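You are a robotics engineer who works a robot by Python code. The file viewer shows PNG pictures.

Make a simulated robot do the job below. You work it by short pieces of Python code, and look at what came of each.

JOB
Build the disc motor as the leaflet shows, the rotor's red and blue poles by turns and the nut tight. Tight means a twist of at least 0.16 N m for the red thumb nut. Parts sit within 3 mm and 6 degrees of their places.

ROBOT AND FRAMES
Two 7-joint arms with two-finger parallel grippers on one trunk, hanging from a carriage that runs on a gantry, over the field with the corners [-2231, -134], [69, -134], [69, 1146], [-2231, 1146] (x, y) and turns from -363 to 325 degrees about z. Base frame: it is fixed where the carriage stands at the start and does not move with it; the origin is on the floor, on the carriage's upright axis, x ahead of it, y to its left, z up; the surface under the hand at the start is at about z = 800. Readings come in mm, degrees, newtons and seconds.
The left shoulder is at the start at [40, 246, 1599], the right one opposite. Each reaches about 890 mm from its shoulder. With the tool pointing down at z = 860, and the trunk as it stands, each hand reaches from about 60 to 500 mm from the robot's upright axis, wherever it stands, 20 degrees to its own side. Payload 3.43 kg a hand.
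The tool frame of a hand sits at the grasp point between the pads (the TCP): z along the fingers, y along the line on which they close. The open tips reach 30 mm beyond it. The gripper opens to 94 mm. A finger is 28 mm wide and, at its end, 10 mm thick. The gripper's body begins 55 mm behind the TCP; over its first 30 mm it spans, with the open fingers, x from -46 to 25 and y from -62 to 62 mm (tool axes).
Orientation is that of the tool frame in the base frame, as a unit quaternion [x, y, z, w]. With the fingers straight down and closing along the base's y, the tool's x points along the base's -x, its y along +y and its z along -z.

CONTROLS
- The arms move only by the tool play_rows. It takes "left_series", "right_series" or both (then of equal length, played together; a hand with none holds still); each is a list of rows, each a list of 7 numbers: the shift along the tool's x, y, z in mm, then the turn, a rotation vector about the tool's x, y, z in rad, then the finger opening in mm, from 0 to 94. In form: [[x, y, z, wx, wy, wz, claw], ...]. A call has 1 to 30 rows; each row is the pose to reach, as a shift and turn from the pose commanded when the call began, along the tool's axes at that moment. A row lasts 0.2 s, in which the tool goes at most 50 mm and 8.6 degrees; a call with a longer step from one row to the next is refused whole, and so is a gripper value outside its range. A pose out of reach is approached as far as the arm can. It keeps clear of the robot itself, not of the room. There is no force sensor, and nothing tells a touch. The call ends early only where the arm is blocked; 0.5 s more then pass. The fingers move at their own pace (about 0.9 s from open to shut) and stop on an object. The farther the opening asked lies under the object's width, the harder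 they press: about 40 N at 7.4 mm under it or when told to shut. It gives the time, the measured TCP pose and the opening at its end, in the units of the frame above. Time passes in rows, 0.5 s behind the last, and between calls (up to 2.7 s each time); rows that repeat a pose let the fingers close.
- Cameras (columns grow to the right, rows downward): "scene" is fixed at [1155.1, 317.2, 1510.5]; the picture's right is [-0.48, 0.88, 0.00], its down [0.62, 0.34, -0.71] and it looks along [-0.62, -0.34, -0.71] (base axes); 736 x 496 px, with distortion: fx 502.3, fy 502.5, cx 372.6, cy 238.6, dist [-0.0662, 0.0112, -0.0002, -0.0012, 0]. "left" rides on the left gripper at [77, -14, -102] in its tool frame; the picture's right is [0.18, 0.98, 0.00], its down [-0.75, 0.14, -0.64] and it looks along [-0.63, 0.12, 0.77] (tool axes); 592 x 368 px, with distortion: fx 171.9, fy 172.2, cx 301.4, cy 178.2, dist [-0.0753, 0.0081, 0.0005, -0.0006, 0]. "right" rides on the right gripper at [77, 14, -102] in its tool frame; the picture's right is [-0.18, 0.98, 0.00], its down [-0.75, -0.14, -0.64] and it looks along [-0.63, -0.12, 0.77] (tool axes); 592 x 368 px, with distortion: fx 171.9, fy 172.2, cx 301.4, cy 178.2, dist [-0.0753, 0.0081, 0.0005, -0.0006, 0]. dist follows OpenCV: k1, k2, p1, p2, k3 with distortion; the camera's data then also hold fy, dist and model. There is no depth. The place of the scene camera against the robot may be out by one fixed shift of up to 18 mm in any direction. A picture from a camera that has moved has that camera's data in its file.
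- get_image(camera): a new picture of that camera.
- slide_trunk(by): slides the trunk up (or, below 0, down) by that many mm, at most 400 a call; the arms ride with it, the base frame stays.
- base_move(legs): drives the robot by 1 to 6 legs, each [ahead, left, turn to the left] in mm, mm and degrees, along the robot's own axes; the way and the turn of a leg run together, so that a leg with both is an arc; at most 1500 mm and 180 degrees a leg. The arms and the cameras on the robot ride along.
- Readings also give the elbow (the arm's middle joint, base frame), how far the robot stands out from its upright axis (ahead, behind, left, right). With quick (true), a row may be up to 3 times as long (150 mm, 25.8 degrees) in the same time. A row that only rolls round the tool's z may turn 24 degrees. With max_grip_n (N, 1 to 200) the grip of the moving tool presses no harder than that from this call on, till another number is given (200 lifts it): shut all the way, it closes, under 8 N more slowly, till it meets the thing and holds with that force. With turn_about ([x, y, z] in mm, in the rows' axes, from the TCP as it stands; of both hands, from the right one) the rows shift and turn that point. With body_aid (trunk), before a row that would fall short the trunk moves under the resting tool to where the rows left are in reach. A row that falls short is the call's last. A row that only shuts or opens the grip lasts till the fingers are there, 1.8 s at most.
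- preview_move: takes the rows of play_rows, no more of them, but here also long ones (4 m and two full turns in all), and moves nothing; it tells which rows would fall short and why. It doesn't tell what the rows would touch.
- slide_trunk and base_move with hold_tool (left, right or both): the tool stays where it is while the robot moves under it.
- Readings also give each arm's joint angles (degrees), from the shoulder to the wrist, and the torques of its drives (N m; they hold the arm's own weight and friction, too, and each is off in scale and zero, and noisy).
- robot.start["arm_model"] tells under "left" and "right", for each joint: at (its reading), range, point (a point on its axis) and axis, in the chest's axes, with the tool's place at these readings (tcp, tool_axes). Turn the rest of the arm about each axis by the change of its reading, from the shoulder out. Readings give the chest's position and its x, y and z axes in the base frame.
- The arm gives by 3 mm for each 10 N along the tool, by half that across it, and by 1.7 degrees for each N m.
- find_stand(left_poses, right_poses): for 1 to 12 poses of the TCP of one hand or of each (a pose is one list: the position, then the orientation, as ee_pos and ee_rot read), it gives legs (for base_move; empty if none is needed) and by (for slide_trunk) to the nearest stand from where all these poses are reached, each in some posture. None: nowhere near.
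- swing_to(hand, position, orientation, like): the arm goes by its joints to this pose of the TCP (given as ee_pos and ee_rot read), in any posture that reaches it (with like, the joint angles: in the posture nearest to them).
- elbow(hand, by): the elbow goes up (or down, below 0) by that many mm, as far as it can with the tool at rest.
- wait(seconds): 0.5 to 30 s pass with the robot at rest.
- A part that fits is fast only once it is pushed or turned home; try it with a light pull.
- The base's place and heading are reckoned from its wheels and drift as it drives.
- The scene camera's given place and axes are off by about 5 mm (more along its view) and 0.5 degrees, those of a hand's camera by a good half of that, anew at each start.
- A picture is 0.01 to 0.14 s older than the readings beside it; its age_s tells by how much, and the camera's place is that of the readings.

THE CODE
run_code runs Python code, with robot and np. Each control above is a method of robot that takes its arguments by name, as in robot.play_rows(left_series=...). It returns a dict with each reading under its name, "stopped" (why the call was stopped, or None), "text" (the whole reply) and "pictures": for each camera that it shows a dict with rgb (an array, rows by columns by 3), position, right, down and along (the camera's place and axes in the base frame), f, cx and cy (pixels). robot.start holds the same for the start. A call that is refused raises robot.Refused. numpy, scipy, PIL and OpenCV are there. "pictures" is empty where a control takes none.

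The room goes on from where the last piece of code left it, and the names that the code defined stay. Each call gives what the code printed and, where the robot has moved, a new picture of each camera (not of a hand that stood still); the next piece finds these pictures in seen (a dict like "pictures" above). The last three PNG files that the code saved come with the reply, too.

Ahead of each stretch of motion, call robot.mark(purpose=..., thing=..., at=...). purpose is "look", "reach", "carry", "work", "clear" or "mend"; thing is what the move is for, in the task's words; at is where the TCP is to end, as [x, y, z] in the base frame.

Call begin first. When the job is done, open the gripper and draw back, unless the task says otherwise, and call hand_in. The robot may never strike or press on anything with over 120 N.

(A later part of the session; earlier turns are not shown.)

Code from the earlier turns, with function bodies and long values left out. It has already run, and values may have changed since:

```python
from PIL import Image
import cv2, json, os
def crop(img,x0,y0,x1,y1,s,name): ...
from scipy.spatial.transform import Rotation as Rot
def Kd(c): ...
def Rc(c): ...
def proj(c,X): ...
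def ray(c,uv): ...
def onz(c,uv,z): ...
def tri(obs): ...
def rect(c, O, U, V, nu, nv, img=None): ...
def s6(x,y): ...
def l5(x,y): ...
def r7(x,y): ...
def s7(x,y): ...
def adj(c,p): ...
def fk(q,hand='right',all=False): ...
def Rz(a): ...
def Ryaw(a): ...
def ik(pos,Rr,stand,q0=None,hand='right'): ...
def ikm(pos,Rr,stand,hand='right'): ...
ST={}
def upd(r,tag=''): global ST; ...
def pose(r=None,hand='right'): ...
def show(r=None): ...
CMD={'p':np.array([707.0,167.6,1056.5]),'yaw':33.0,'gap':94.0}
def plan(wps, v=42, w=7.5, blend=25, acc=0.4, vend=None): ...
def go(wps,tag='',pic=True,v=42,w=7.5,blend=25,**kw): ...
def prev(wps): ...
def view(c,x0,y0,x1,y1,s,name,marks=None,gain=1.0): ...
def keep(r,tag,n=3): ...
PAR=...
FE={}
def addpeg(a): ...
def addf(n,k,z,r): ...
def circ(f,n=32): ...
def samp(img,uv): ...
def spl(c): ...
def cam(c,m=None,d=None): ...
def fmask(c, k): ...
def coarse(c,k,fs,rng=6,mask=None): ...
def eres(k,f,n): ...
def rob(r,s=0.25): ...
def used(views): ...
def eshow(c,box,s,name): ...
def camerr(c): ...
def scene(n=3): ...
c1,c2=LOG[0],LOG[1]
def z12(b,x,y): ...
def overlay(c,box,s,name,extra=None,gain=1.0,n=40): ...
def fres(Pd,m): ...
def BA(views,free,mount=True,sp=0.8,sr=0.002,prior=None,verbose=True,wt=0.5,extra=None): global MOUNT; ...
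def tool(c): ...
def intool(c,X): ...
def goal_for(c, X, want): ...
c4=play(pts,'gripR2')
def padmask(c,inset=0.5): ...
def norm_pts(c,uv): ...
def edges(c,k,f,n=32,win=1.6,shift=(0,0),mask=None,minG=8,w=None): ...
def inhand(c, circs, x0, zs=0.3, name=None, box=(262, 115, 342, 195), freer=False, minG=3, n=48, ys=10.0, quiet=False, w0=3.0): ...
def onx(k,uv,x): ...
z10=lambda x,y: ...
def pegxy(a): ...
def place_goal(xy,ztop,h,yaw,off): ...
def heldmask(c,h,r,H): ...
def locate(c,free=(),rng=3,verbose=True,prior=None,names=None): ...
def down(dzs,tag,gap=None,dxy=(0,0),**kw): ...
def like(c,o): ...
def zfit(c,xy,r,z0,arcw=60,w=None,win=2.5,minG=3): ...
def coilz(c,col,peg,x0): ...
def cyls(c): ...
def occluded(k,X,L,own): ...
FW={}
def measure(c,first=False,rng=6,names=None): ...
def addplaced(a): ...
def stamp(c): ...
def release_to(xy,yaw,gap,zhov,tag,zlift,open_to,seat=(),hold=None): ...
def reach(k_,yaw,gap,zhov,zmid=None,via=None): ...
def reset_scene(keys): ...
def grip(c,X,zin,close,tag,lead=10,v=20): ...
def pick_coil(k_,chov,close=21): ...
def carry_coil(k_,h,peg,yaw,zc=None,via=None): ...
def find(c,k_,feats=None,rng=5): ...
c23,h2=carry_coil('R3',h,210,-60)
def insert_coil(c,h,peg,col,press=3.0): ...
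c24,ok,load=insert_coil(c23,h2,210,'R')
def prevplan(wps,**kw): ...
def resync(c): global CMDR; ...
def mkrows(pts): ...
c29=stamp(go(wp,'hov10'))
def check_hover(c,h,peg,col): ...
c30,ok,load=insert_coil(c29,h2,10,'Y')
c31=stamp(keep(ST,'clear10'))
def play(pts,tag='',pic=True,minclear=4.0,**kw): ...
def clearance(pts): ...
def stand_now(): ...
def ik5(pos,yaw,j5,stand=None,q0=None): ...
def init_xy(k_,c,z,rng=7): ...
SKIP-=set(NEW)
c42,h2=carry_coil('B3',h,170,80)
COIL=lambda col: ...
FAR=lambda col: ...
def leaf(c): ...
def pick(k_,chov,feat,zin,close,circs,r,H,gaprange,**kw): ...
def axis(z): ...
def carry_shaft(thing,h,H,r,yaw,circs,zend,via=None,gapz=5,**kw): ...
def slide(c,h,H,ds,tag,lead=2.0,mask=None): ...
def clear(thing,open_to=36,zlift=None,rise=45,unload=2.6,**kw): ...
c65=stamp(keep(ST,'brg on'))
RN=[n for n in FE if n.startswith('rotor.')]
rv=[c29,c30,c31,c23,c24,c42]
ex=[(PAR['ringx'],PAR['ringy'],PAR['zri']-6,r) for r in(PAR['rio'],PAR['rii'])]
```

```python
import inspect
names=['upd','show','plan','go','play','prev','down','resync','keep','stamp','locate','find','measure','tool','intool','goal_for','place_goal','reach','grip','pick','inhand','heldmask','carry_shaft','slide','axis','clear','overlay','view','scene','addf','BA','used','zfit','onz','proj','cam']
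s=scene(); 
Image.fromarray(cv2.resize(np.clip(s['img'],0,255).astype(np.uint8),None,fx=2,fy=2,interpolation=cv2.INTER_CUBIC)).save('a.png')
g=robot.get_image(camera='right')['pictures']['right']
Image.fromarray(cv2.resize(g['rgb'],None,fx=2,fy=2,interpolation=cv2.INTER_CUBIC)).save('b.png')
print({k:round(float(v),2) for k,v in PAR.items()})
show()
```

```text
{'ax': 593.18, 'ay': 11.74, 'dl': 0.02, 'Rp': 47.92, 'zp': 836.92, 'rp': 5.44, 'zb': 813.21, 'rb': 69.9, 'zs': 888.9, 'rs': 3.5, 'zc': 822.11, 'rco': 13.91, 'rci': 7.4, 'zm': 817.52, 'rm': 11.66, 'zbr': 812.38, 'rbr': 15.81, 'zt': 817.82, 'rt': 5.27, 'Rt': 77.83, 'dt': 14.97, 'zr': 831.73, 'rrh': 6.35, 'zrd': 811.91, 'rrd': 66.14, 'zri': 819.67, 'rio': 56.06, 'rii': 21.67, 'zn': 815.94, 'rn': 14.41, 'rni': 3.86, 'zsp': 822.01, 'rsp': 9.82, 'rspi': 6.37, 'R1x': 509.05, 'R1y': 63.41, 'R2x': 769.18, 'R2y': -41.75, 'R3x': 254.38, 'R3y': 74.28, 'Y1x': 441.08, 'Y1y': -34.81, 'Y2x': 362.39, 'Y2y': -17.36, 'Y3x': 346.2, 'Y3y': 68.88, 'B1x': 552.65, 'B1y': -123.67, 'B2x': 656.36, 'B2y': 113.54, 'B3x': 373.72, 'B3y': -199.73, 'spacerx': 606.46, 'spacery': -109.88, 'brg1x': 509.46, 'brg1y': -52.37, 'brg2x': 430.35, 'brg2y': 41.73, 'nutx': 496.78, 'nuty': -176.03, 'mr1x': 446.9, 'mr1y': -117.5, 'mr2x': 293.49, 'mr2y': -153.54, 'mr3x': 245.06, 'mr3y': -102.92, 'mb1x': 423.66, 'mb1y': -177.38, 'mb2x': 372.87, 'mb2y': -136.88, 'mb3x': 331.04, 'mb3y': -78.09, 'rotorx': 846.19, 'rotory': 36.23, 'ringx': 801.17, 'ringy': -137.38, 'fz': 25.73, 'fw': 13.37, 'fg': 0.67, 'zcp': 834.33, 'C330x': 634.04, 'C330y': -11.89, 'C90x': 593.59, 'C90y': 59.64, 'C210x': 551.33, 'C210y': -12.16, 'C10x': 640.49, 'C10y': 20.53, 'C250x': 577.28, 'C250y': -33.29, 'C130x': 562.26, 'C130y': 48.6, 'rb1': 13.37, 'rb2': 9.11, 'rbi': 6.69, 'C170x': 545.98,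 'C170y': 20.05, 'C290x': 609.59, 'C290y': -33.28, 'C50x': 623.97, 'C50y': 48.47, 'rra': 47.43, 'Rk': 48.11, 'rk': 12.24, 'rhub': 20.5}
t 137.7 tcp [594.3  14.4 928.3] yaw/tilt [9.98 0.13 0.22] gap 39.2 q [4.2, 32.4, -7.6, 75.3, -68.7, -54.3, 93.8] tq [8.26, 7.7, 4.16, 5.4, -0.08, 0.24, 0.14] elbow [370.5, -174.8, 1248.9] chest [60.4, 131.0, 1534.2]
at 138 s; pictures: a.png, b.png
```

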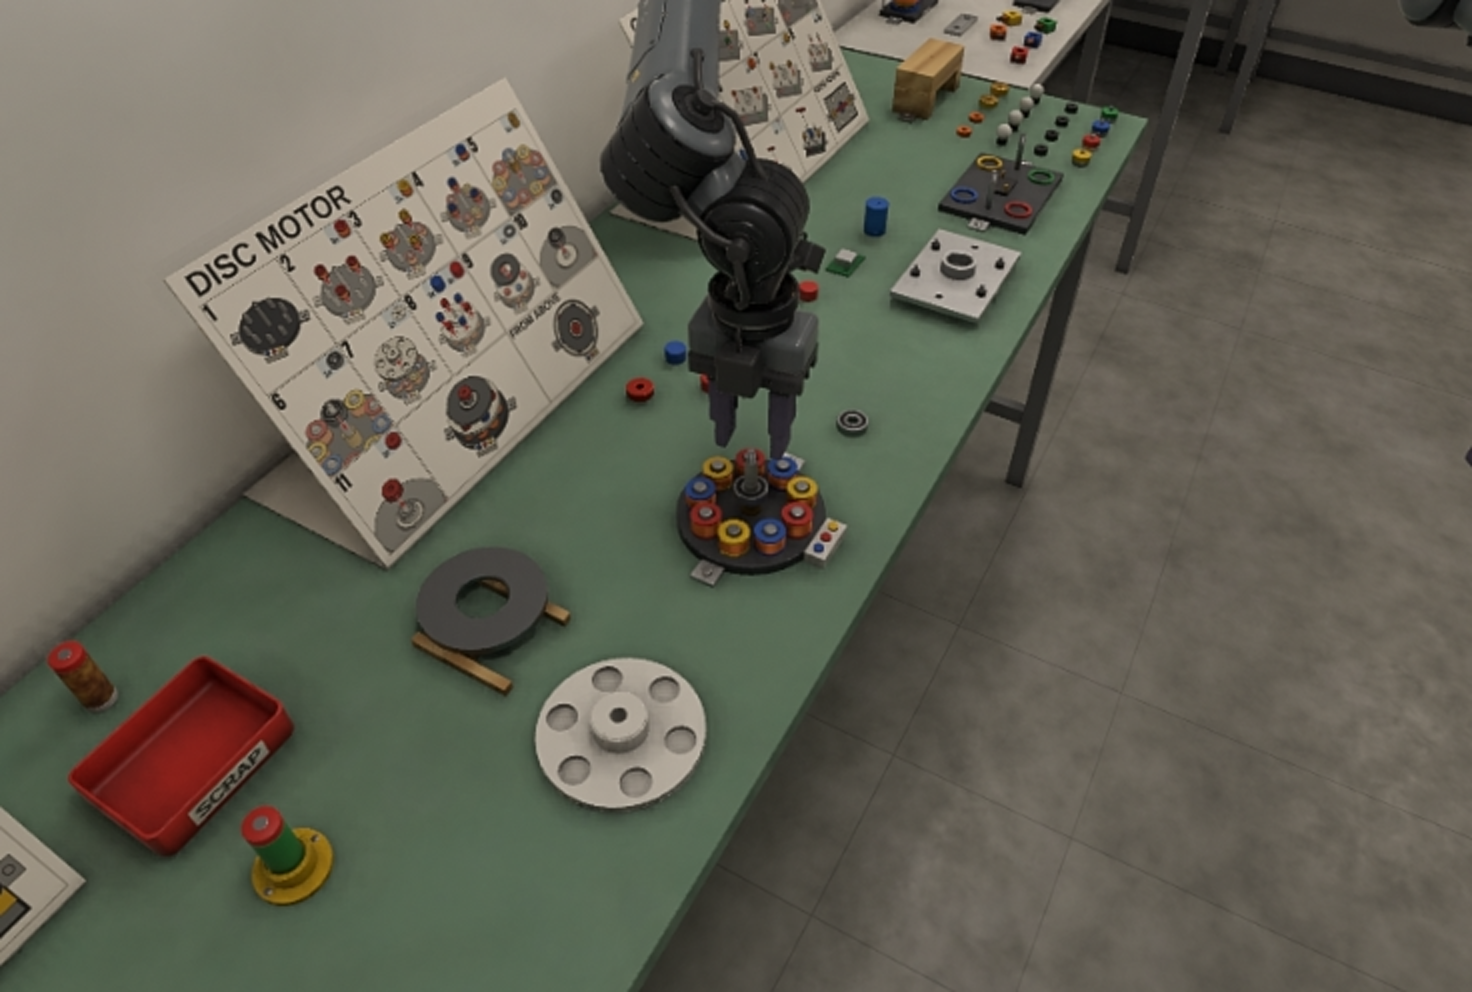

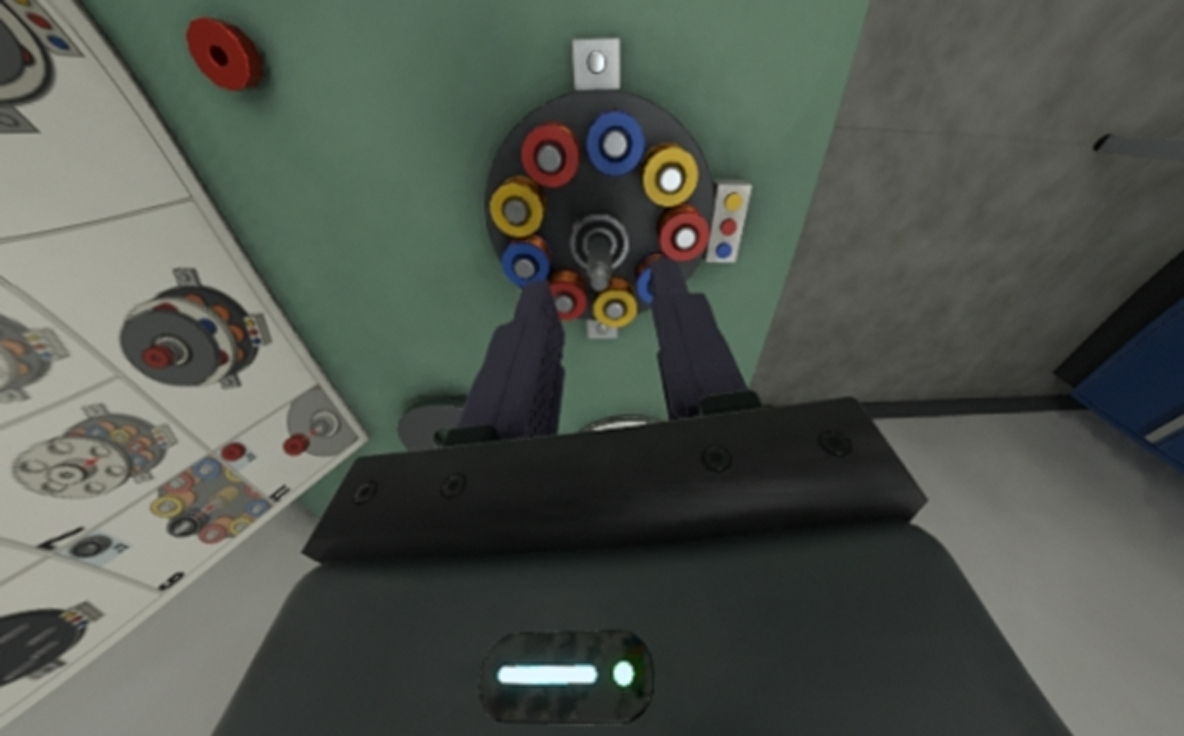

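```python
s=scene(8)
view(s,120,110,330,290,7,'a.png',gain=1.3)
c=c65
view(c,0,110,200,330,6,'b.png',gain=1.4)
view(s,190,260,370,415,7,'c.png',gain=1.2);None
```

```text
at 138 s; pictures: a.png, b.png, c.png
```

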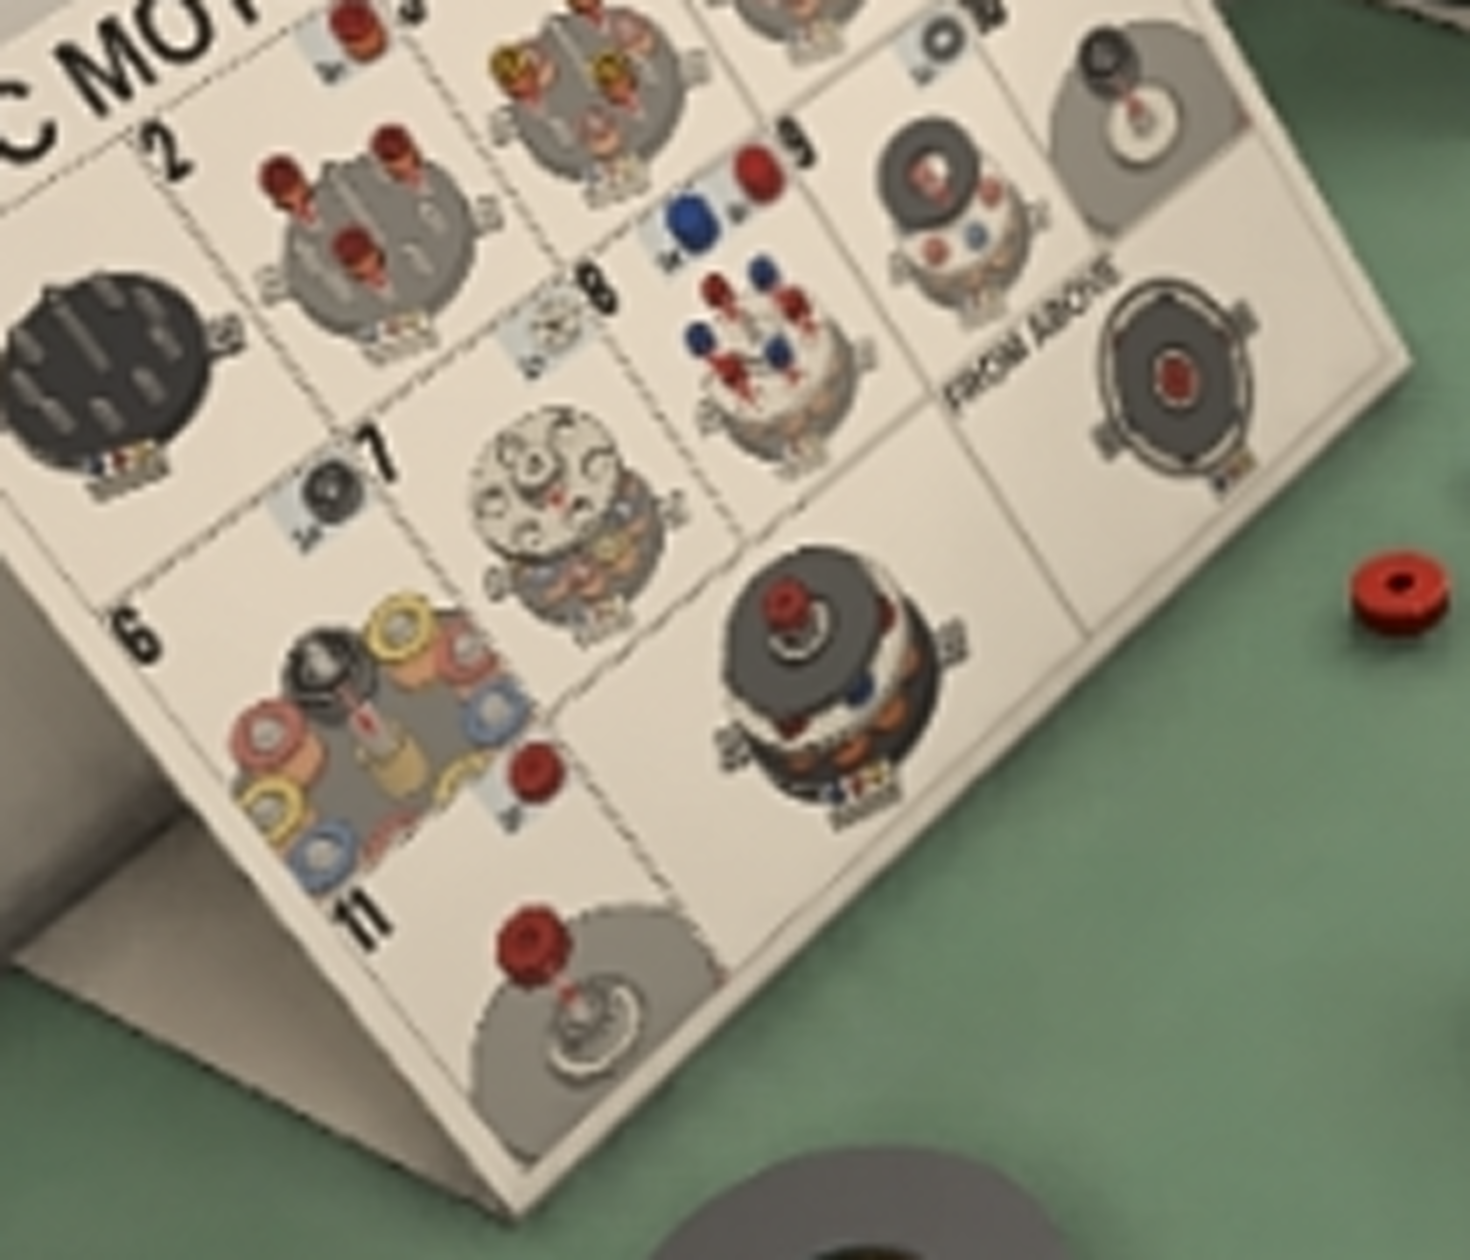

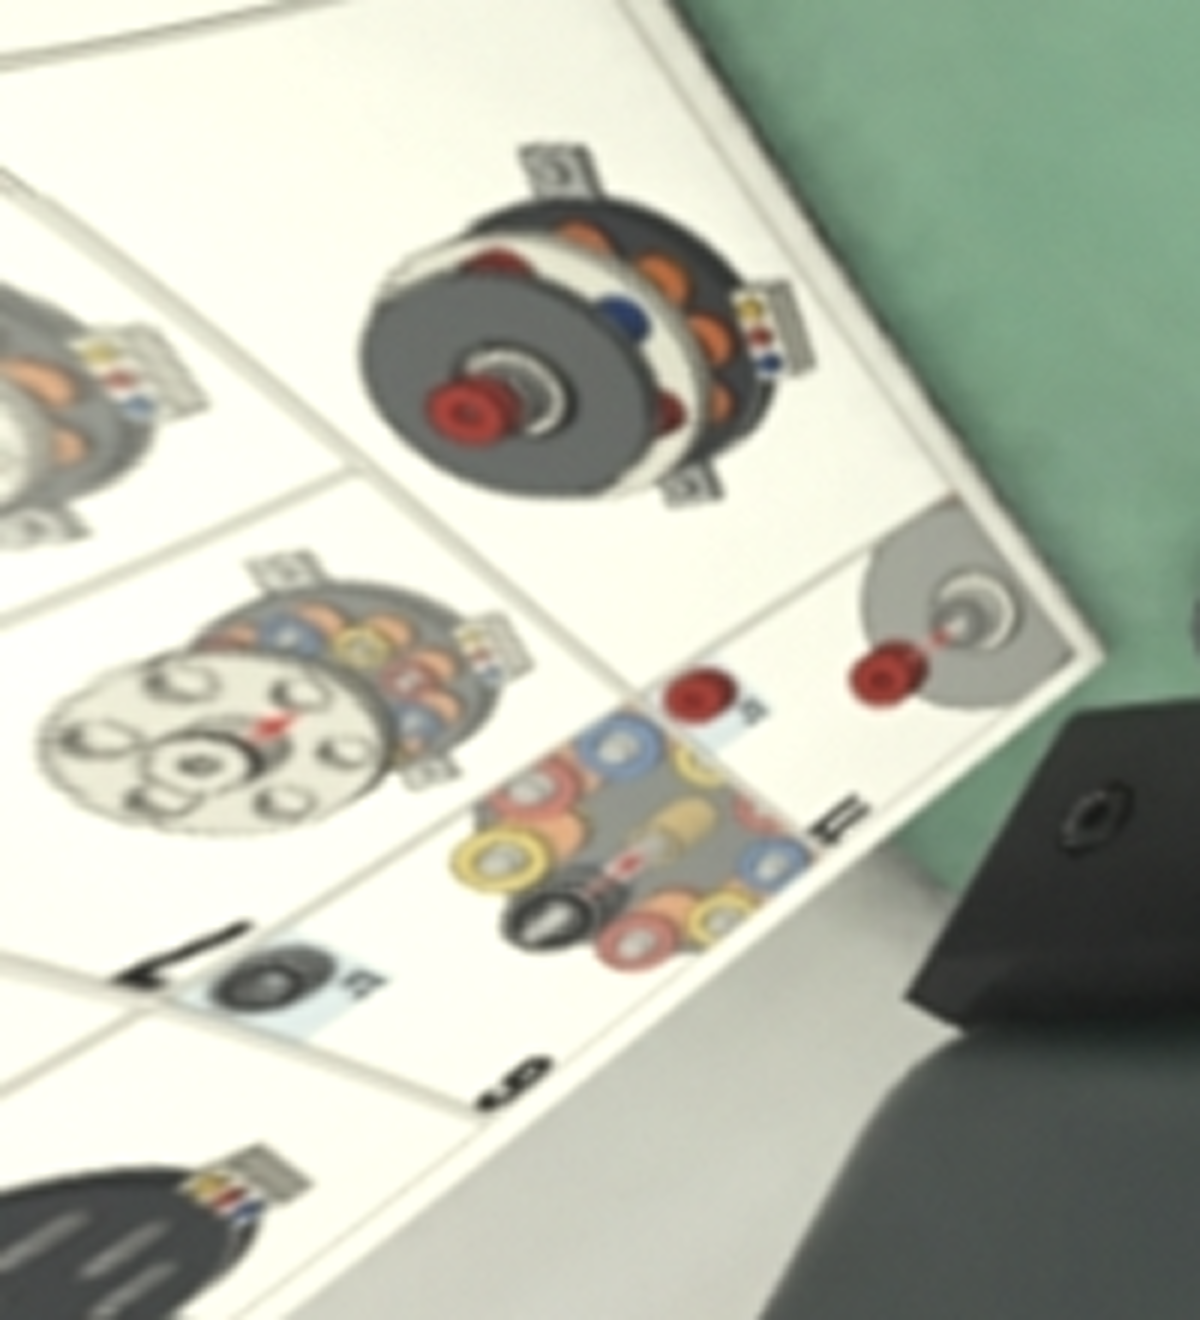

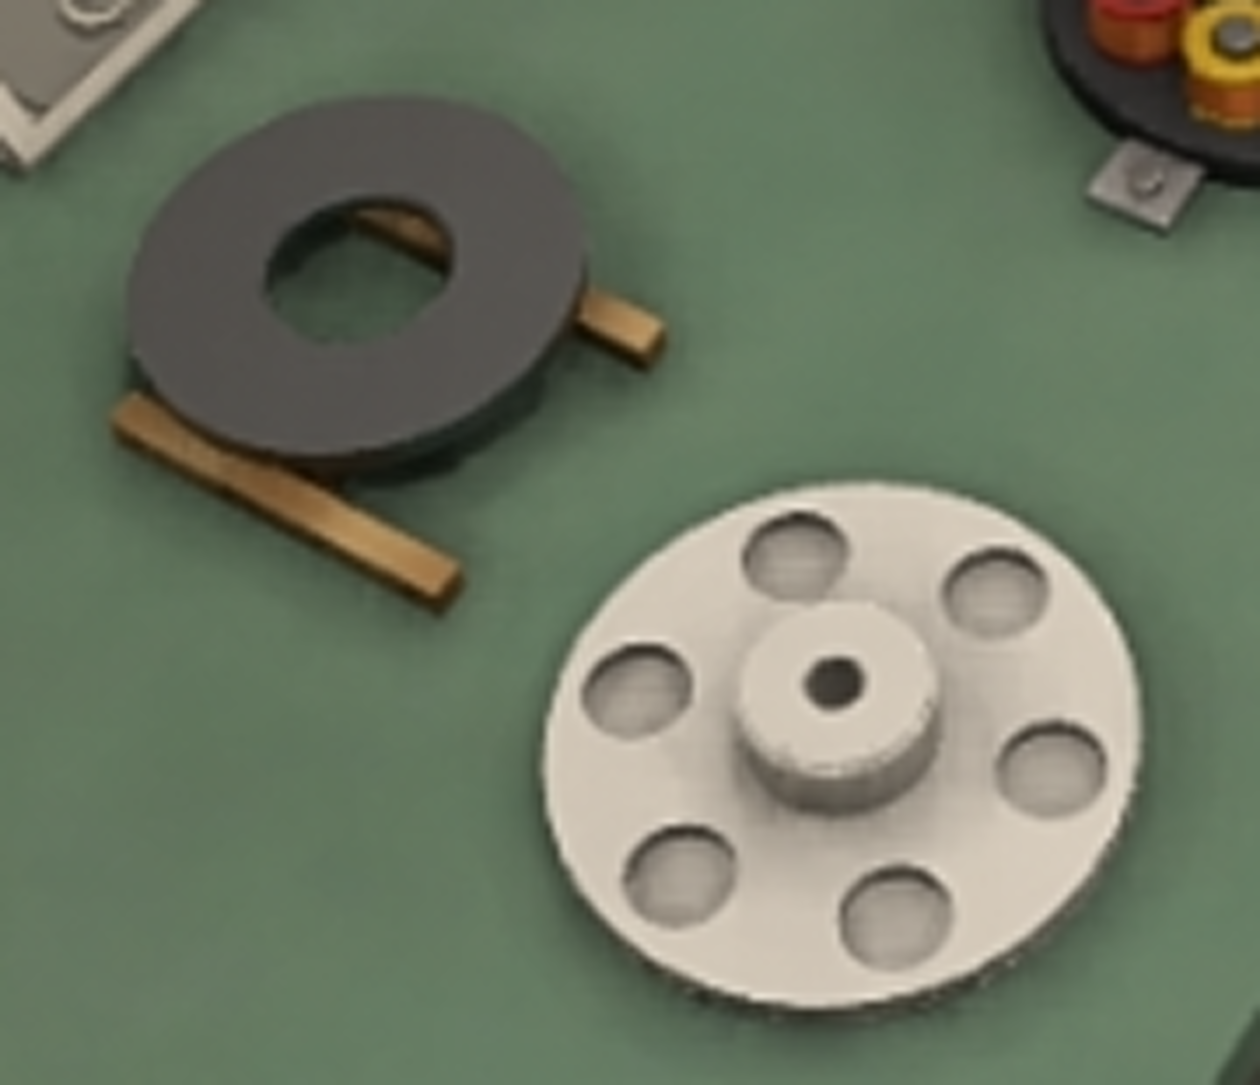

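```python
for x,z in((720,930),(740,930),(760,930),(770,945)):
    r=robot.preview_move(right_series=mkrows([[x,28,z,10,60]])); print(x,z,r['text'][:300])
q=lambda p,yaw:list(map(float,p))+list(map(float,Rot.from_matrix(Ryaw(yaw)).as_quat()))
print(robot.find_stand(right_poses=[q((846,36,846),10),q((846,36,890),10)])['text'])
```

```text
720 930 every row is in reach
740 930 every row is in reach
760 930 every row is in reach
770 945 every row is in reach
legs: [[0.0, 0.0, 30.0]]
by: -400.0
at 138 s; pictures: scene
```

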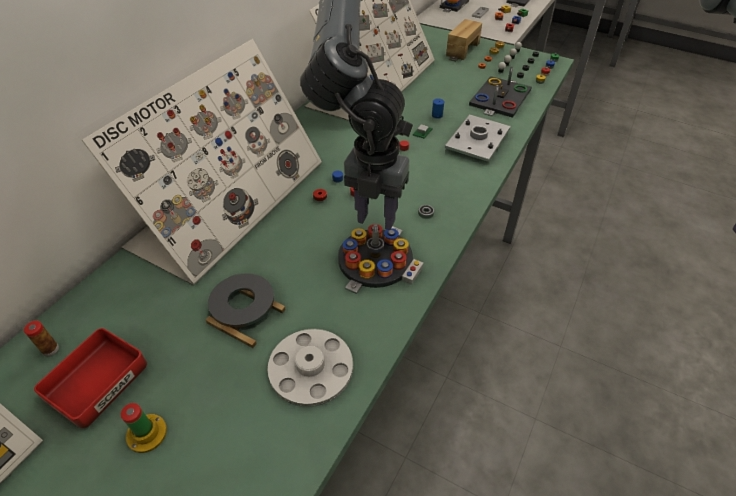

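```python
for d in (120,150,180,200,214,240,270):
    r=robot.preview_move(right_series=mkrows([[760,28,930,10,60],[846,36,846+d,10,60]])); print(d,r['text'][:200])
for d in (180,214,250):
    ik5((846,36,846+d),10,-60)
    ik5((593,12,960+d),22.6,-60)
    r=robot.preview_move(right_series=mkrows([[760,28,930,10,60],[846,36,846+d,10,60],[846,36,930+d,10,60],[593,12,930+d,22.6,60],[593,12,880+d,22.6,60]])); print(d,r['text'][:300])
```

```text
120 right hand would fall short: row 2 (row 2: the arm is stretched; short by 44.0 mm and 0.0 degrees; the last pose is in reach with the trunk moved by -200.0 mm; with body_aid the robot looks for a plac
150 right hand would fall short: row 2 (row 2: the arm is stretched; short by 26.0 mm and 0.0 degrees; the last pose is in reach with the trunk moved by -50.0 mm; with body_aid the robot looks for a place
180 every row is in reach
200 every row is in reach
214 every row is in reach
240 every row is in reach
270 every row is in reach
[ 846   36 1026] 10 q [ 55.  25.   3.  10. -28. -65.  27.] err 5.6 elbow [ 532.  -28. 1383.] J5 [ 783.   -7. 1251.] J6 [ 840.   35. 1218.]
[ 593   12 1140] 22.6 q [ 104.   67. -133.  113.  -60.   -6.  143.] err 0.0 elbow [ 523. -223. 1552.] J5 [ 601.   10. 1408.] J6 [ 593.   12. 1330.]
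180 right hand would fall short: row 4, 5 (row 4: the arm would meet the robot's body; short by 150.0 mm and 7.0 degrees; another posture of the arm reaches the last pose; with body_aid the robot looks for a place from which the rows are in reach)
[ 846   36 1060] 10 q [ 58.  27.  -4.  11. -43. -64.  42.] err 2.0 elbow [ 540.  -34. 1401.] J5 [ 800.  -20. 1284.] J6 [ 844.   36. 1251.]
[ 593   12 1174] 22.6 q [ 117.   65. -143.  116.  -60.   -2.  145.] err 0.0 elbow [ 519. -223. 1585.] J5 [ 596.   11. 1442.] J6 [ 593.   12. 1364.]
214 right hand would fall short: row 4, 5 (row 4: the arm would meet the robot's body; short by 191.0 mm and 9.0 degrees; another posture of the arm reaches the last pose; with body_aid the robot looks for a place from which the rows are in reach)
[ 846   36 1096] 10 q [ 62.  29.  -9.  11. -56. -63.  54.] err 0.4 elbow [ 548.  -38. 1420.] J5 [ 815.  -27. 1321.] J6 [ 846.   36. 1286.]
[ 593   12 1210] 22.6 q [ 126.   65. -147.  119.  -63.    2.  147.] err 0.1 elbow [ 511. -229. 1606.] J5 [ 591.   12. 1478.] J6 [ 593.   12. 1400.]
250 every row is in reach
at 138 s; pictures: scene
```

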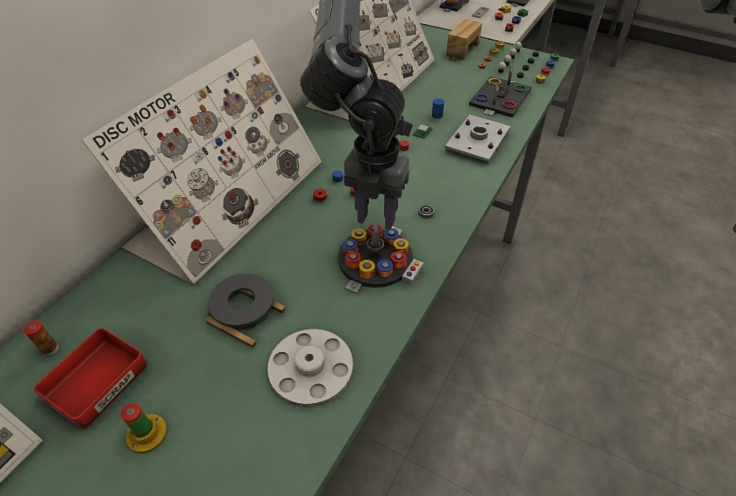

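```python
print({k:v for k,v in ST.items() if k.startswith('left')})
tr=plan([[760,28,930,10,60],[846,36,1060,10,60]])
tr2=np.array([[846+(593-846)*t,36+(12-36)*t,1060,10+12.6*t,60] for t in np.linspace(0,1,8)[1:]]+[[593,12,z,22.6,60] for z in (1030,1000,980)])
print(robot.preview_move(right_series=mkrows(np.vstack([tr,tr2])))['text'])
```

```text
{'left_ee_pos': [446.8, 582.4, 1045.7], 'left_ee_rot': [-0.284, 0.959, 0.0, -0.001], 'left_finger_gap': 93.8, 'left_joint angles': [25.0, -3.5, -7.6, 68.8, 0.3, -94.1, 8.0], 'left_joint torques': [17.0, -1.6, -0.58, 10.83, -0.04, 0.1, 0.34], 'left_elbow': [114.2, 430.0, 1239.9]}
every row is in reach
at 138 s; pictures: scene
```

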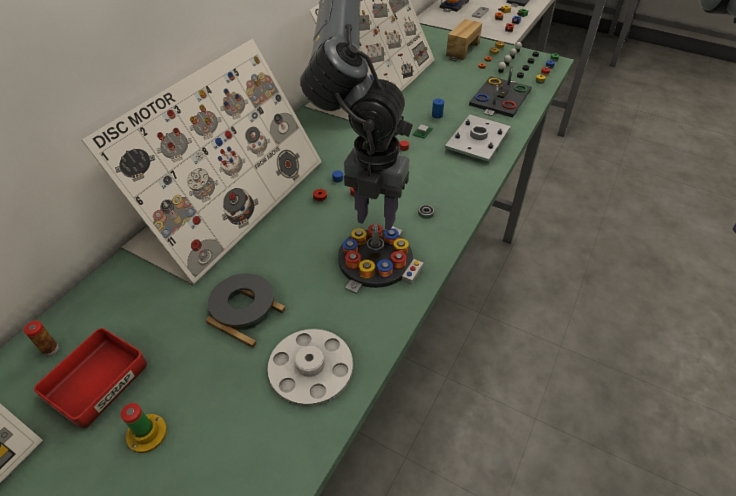

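```python
robot.mark(purpose='reach',thing='white rotor',at=[846,36,849])
tr=plan([[765,28,935,10,62]]); tr[:,4]=39; tr[2:,4]=62
c66=stamp(play(tr,'out'))
r=upd(robot.slide_trunk(by=-160,hold_tool='right')); print(r['text'][:600]); show()
s=scene(1); view(s,0,0,736,496,2,'a.png');None
```

```text
out t 139.7 cmd [765.  28. 935.] 10.0 err [ 2.5  1.3 -1.6] [-0.02  0.23  0.1 ] gap 62.3 q [44, 26, -14, 14, -45, -48, 52] tq [16.83, 5.62, 1.02, 4.77, 0.07, 0.27, 0.22] cz 1534.2
time: 142.1
left_ee_pos: [447.4, 582.3, 931.6]
left_ee_rot: [-0.284, 0.959, 0.0, -0.001]
left_finger_gap: 93.8
left_joint angles: [25.1, -3.6, -8.0, 68.4, 2.5, -93.7, 6.3]
left_joint torques: [17.85, -2.53, -0.05, 10.59, -0.04, 0.15, 0.18]
left_elbow: [117.7, 433.6, 1130.9]
right_ee_pos: [768.3, 28.1, 935.5]
right_ee_rot: [-0.088, 0.996, 0.0, -0.001]
right_finger_gap: 62.3
right_joint angles: [39.1, 32.3, -7.1, 42.5, -79.1, -60.1, 84.5]
right_joint torques: [16.27, 6.78, 2.82, 5.18, 0.03, 0.25, 0.13]
right_elbow: [500.4, -90.0, 1218.1]
right hand out of reach, approached as far as the arm can:
t 142.1 tcp [768.3  28.1 935.5] yaw/tilt [ 1.01e+01  1.10e-01 -1.00e-02] gap 62.3 q [39.1, 32.3, -7.1, 42.5, -79.1, -60.1, 84.5] tq [16.27, 6.78, 2.82, 5.18, 0.03, 0.25, 0.13] elbow [500.4, -90.0, 1218.1] chest [62.2, 131.6, 1422.7]
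at 142 s; pictures: scene, right, left, a.png
```

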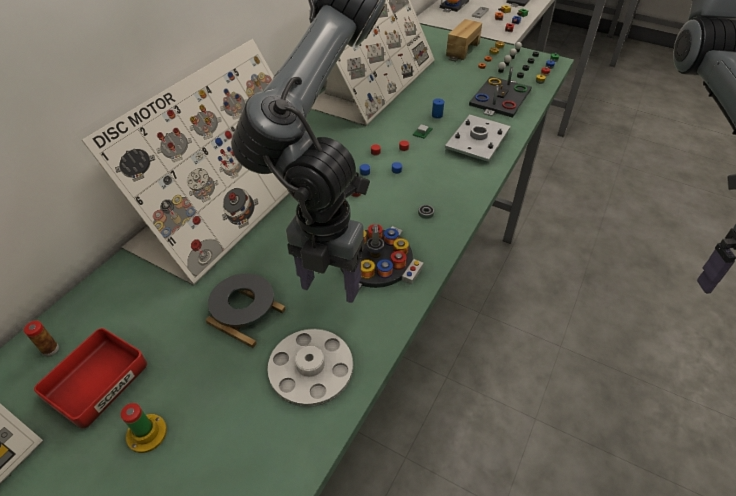

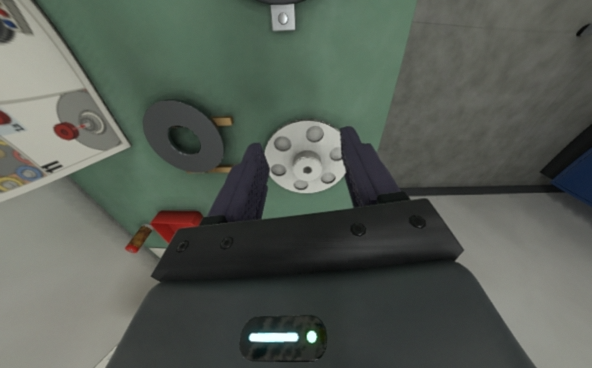

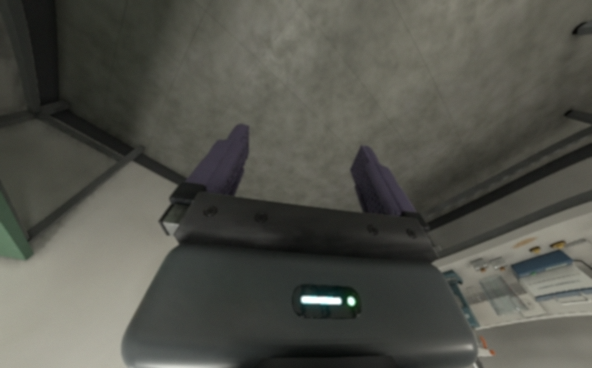

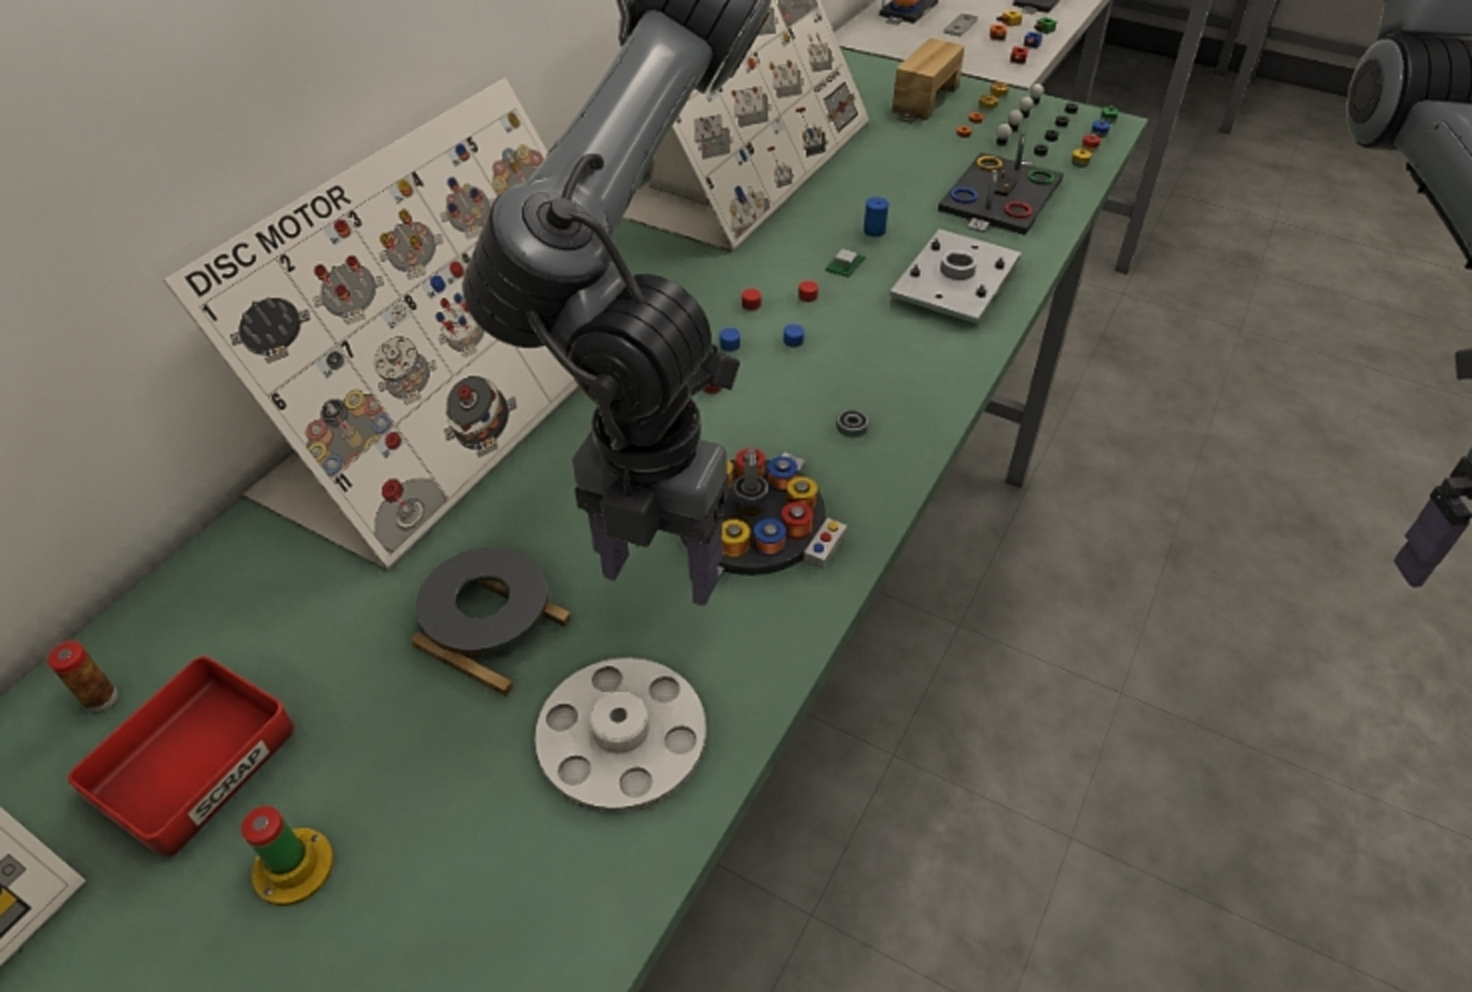

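```python
print(r['text'][560:])
c67=stamp(keep(ST,'mid'))
for p in ([765,28,935],[800,32,935],[846,36,950],[846,36,965],[846,36,990]):
    print(p,robot.preview_move(right_series=mkrows([[*p,10,62]]))['text'][:250])
```

```text
reach, approached as far as the arm can: row 1
trunk travel left (down, up): [-573.0, 208.0]
robot x, y, heading: [62.7, 131.3, 32.8]
stands out: [616.0, 94.0, 307.0, 594.0]
chest position: [62.2, 131.6, 1422.7]
chest axes: [[0.8386, 0.5447, -0.0001], [-0.5447, 0.8386, 0.0], [0.0001, 0.0, 1.0]]
[765, 28, 935] every row is in reach
[800, 32, 935] every row is in reach
[846, 36, 950] every row is in reach
[846, 36, 965] every row is in reach
[846, 36, 990] every row is in reach
at 142 s; pictures: scene
```

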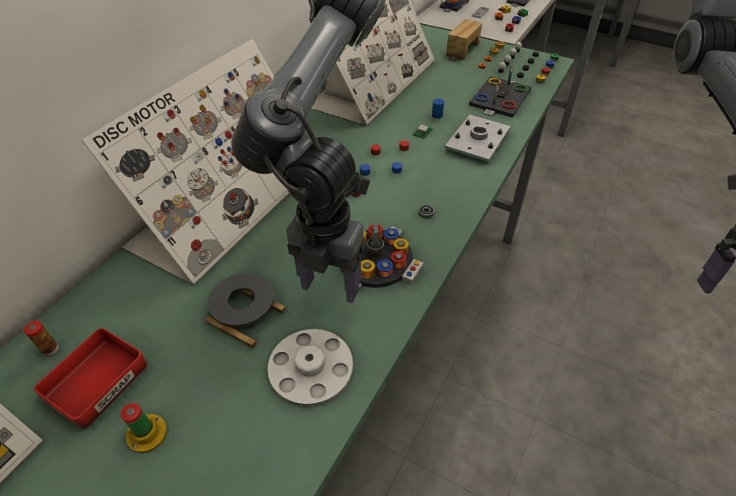

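```python
c68=stamp(go([[843,35.5,951,10,62]],'hovrotor'))
c68['skip']|={'rotor.h'}
locate(c68,['rotorx','rotory','ringx','ringy','rra'],prior={'rotorx':1,'rotory':1,'ringx':1,'ringy':1,'rra':2})
print({n:len(e['uv']) for n,e in c68['E'].items()})
print('hub top in tool',intool(c68,FE['rotor.i'](PAR)).round(2))
overlay(c68,(100,20,400,230),4,'a.png');None
```

```text
hovrotor t 143.3 cmd [843.   35.5 951. ] 10.0 err [2.9 2.1 1.4] [-0.02  0.23  0.21] gap 62.3 q [60, 28, -5, 9, -45, -64, 43] tq [18.46, 4.4, 0.91, 6.95, -0.15, 0.29, 0.23] cz 1420.6
rotorx=846.32(0.57) rotory=35.79(0.55) ringx=801.01(0.61) ringy=-137.97(0.57) rra=47.35(0.15)
  hovrotor d [0.02 0.25 0.7 ] [ 0.06 -0.03  0.01] n 410 med 0.109 tcp-cmd [1.57 1.89 0.99] [0.03 0.23 0.  ]
{'rotor.i': 20, 'rotor.o': 91, 'rotor.k0': 29, 'rotor.k1': 32, 'rotor.k2': 32, 'rotor.k3': 32, 'rotor.k4': 32, 'rotor.k5': 32, 'ring.o': 91, 'ring.i': 18}
hub top in tool [ -1.92  -2.02 120.24]
at 143 s; pictures: scene, right, a.png
```

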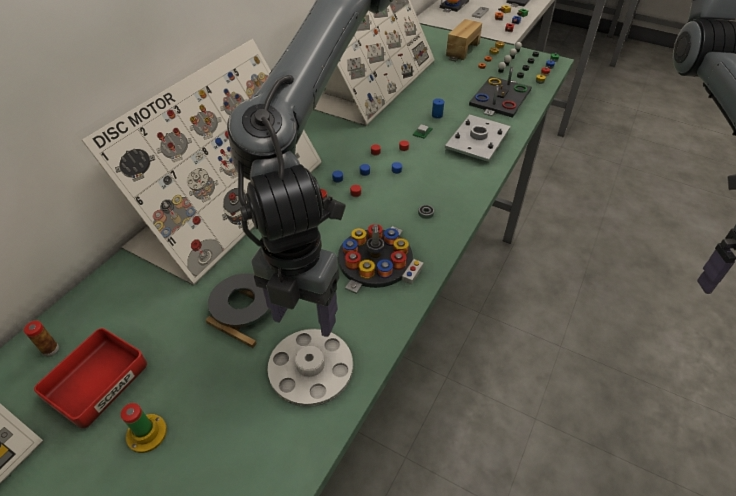

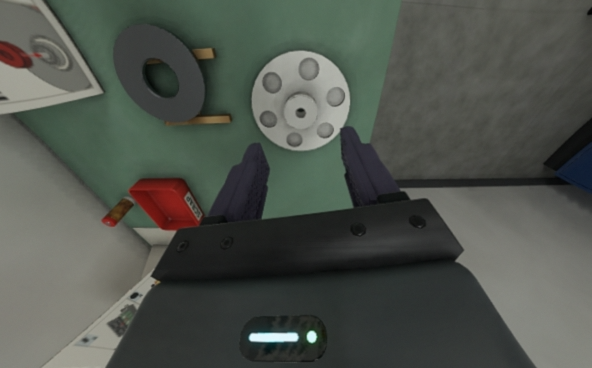

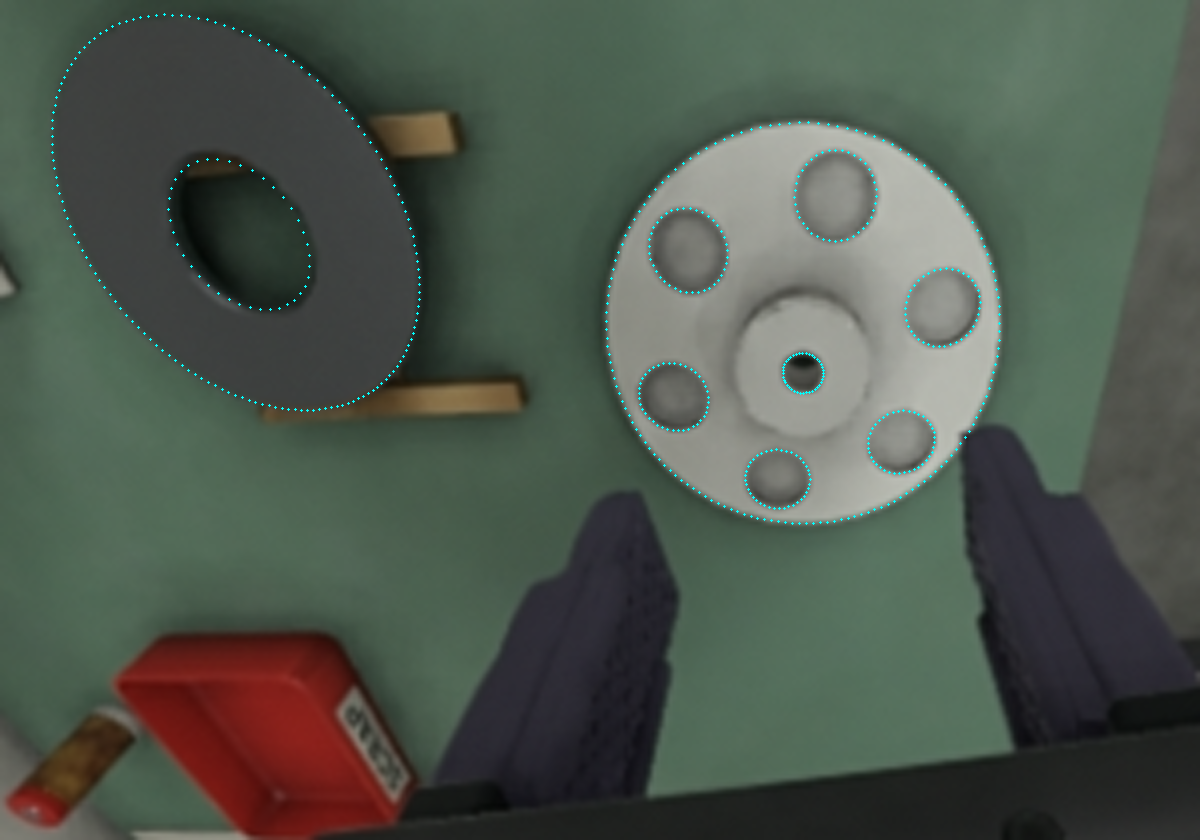

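```python
def trunk(by,tag,pic=True):
    z0=ST['chest position'][2]; p0=pose(ST)[0]
    r=upd(robot.slide_trunk(by=by)); dz=r['chest position'][2]-z0
    CMD['p']=CMD['p']+[0,0,dz]
    print(tag,'t',r['time'],'chest',r['chest position'],'dz',round(dz,1),'tcp moved',(pose(r)[0]-p0).round(1),'err',(pose(r)[0]-CMD['p']).round(1),'tq',r['right_joint torques'],'gap',r['right_finger_gap'])
    if abs(dz-by)>4 or r.get('stopped'): print(r['text'])
    if pic: return stamp(keep(r,tag))
SKIP.add('rotor.h')
c69=trunk(-97,'round_hub')
locate(c69,['rra'],prior={'rra':2})
print({n:len(e['uv']) for n,e in c69['E'].items()})
print('hub top in tool',intool(c69,FE['rotor.i'](PAR)).round(2))
overlay(c69,(150,20,450,230),4,'a.png');None
```

```text
round_hub t 145.0 chest [61.2, 130.2, 1323.6] dz -97.0 tcp moved [ -0.2  -1.1 -96.8] err [2.7 1.  1.6] tq [18.91, 3.63, 1.44, 6.0, 0.04, 0.21, 0.19] gap 62.3
rra=47.38(0.09)
  round_hub d [0.68 0.26 0.62] [ 0.01 -0.1   0.01] n 305 med 0.157 tcp-cmd [2.35 1.4  1.63] [ 0.02 -0.   -0.05]
{'rotor.i': 20, 'rotor.o': 68, 'rotor.k0': 17, 'rotor.k1': 20, 'rotor.k2': 32, 'rotor.k3': 32, 'rotor.k5': 30, 'ring.o': 63, 'ring.i': 22}
hub top in tool [-0.76 -1.27 23.89]
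at 145 s; pictures: scene, right, left, a.png
```

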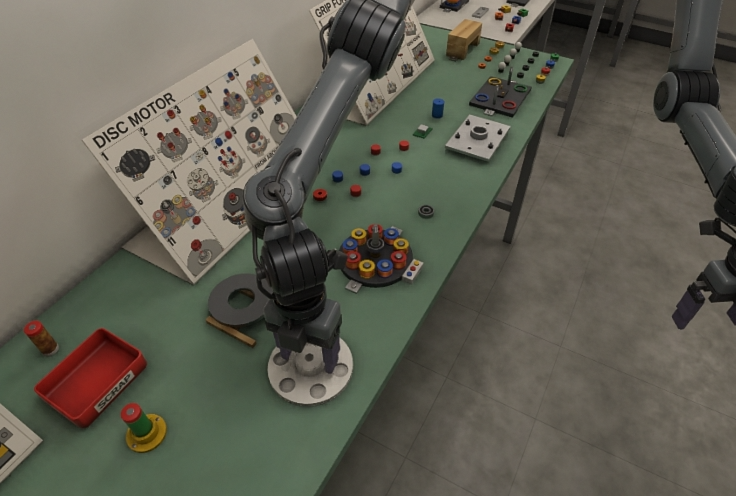

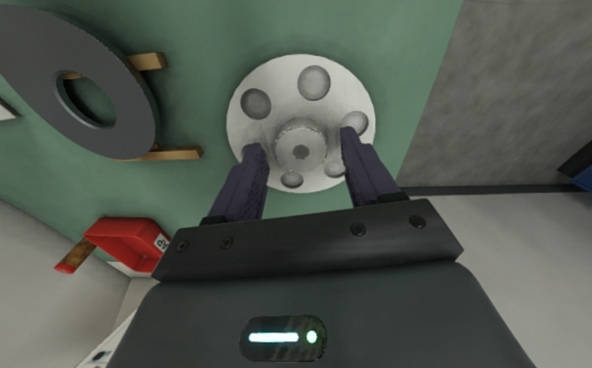

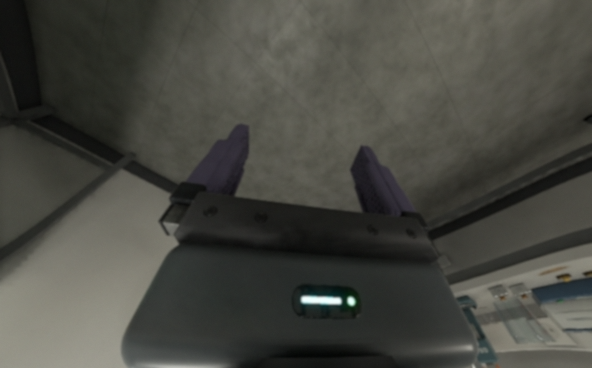

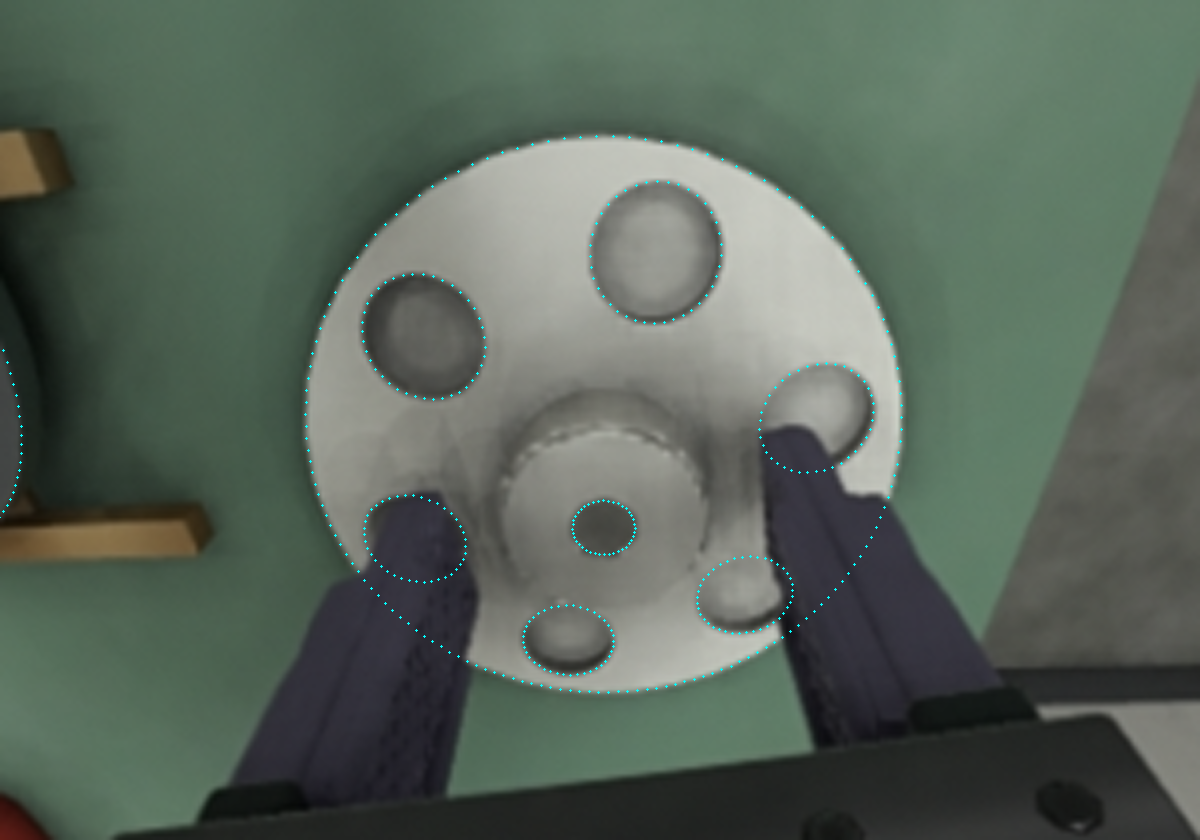

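```python
g=goal_for(c69,FE['rotor.i'](PAR),[0,0,15]); p=CMD['p']
c70=stamp(play([[g[0],g[1],(g[2]+p[2])/2,10,62],[*g,10,62],[*g,10,36]],'griprotor'))
locate(c70,['rra','rotorx','rotory'],prior={'rra':2,'rotorx':1,'rotory':1})
print({n:len(e['uv']) for n,e in c70['E'].items()})
print('hub top in tool',intool(c70,FE['rotor.i'](PAR)).round(2))
overlay(c70,(150,20,450,230),4,'a.png');None
```

```text
griprotor t 146.5 cmd [844.   34.4 845.1] 10.0 err [2.4 1.2 1.6] [-0.01  0.11 -0.02] gap 42.9 q [57, 27, -2, 11, -42, -66, 40] tq [19.15, 4.45, 0.83, 6.33, -0.02, 0.2, 0.16] cz 1321.9
rra=47.54(0.13) rotorx=846.07(0.32) rotory=35.68(0.18)
  griprotor d [-0.47 -0.2   0.31] [ 0.02  0.05 -0.03] n 274 med 0.16 tcp-cmd [-0.05  1.2   0.78] [0.01 0.1  0.07]
{'rotor.i': 20, 'rotor.o': 68, 'rotor.k1': 21, 'rotor.k2': 32, 'rotor.k3': 32, 'rotor.k5': 20, 'ring.o': 61, 'ring.i': 19}
hub top in tool [-2.16 -0.29 14.15]
at 147 s; pictures: scene, right, a.png
```

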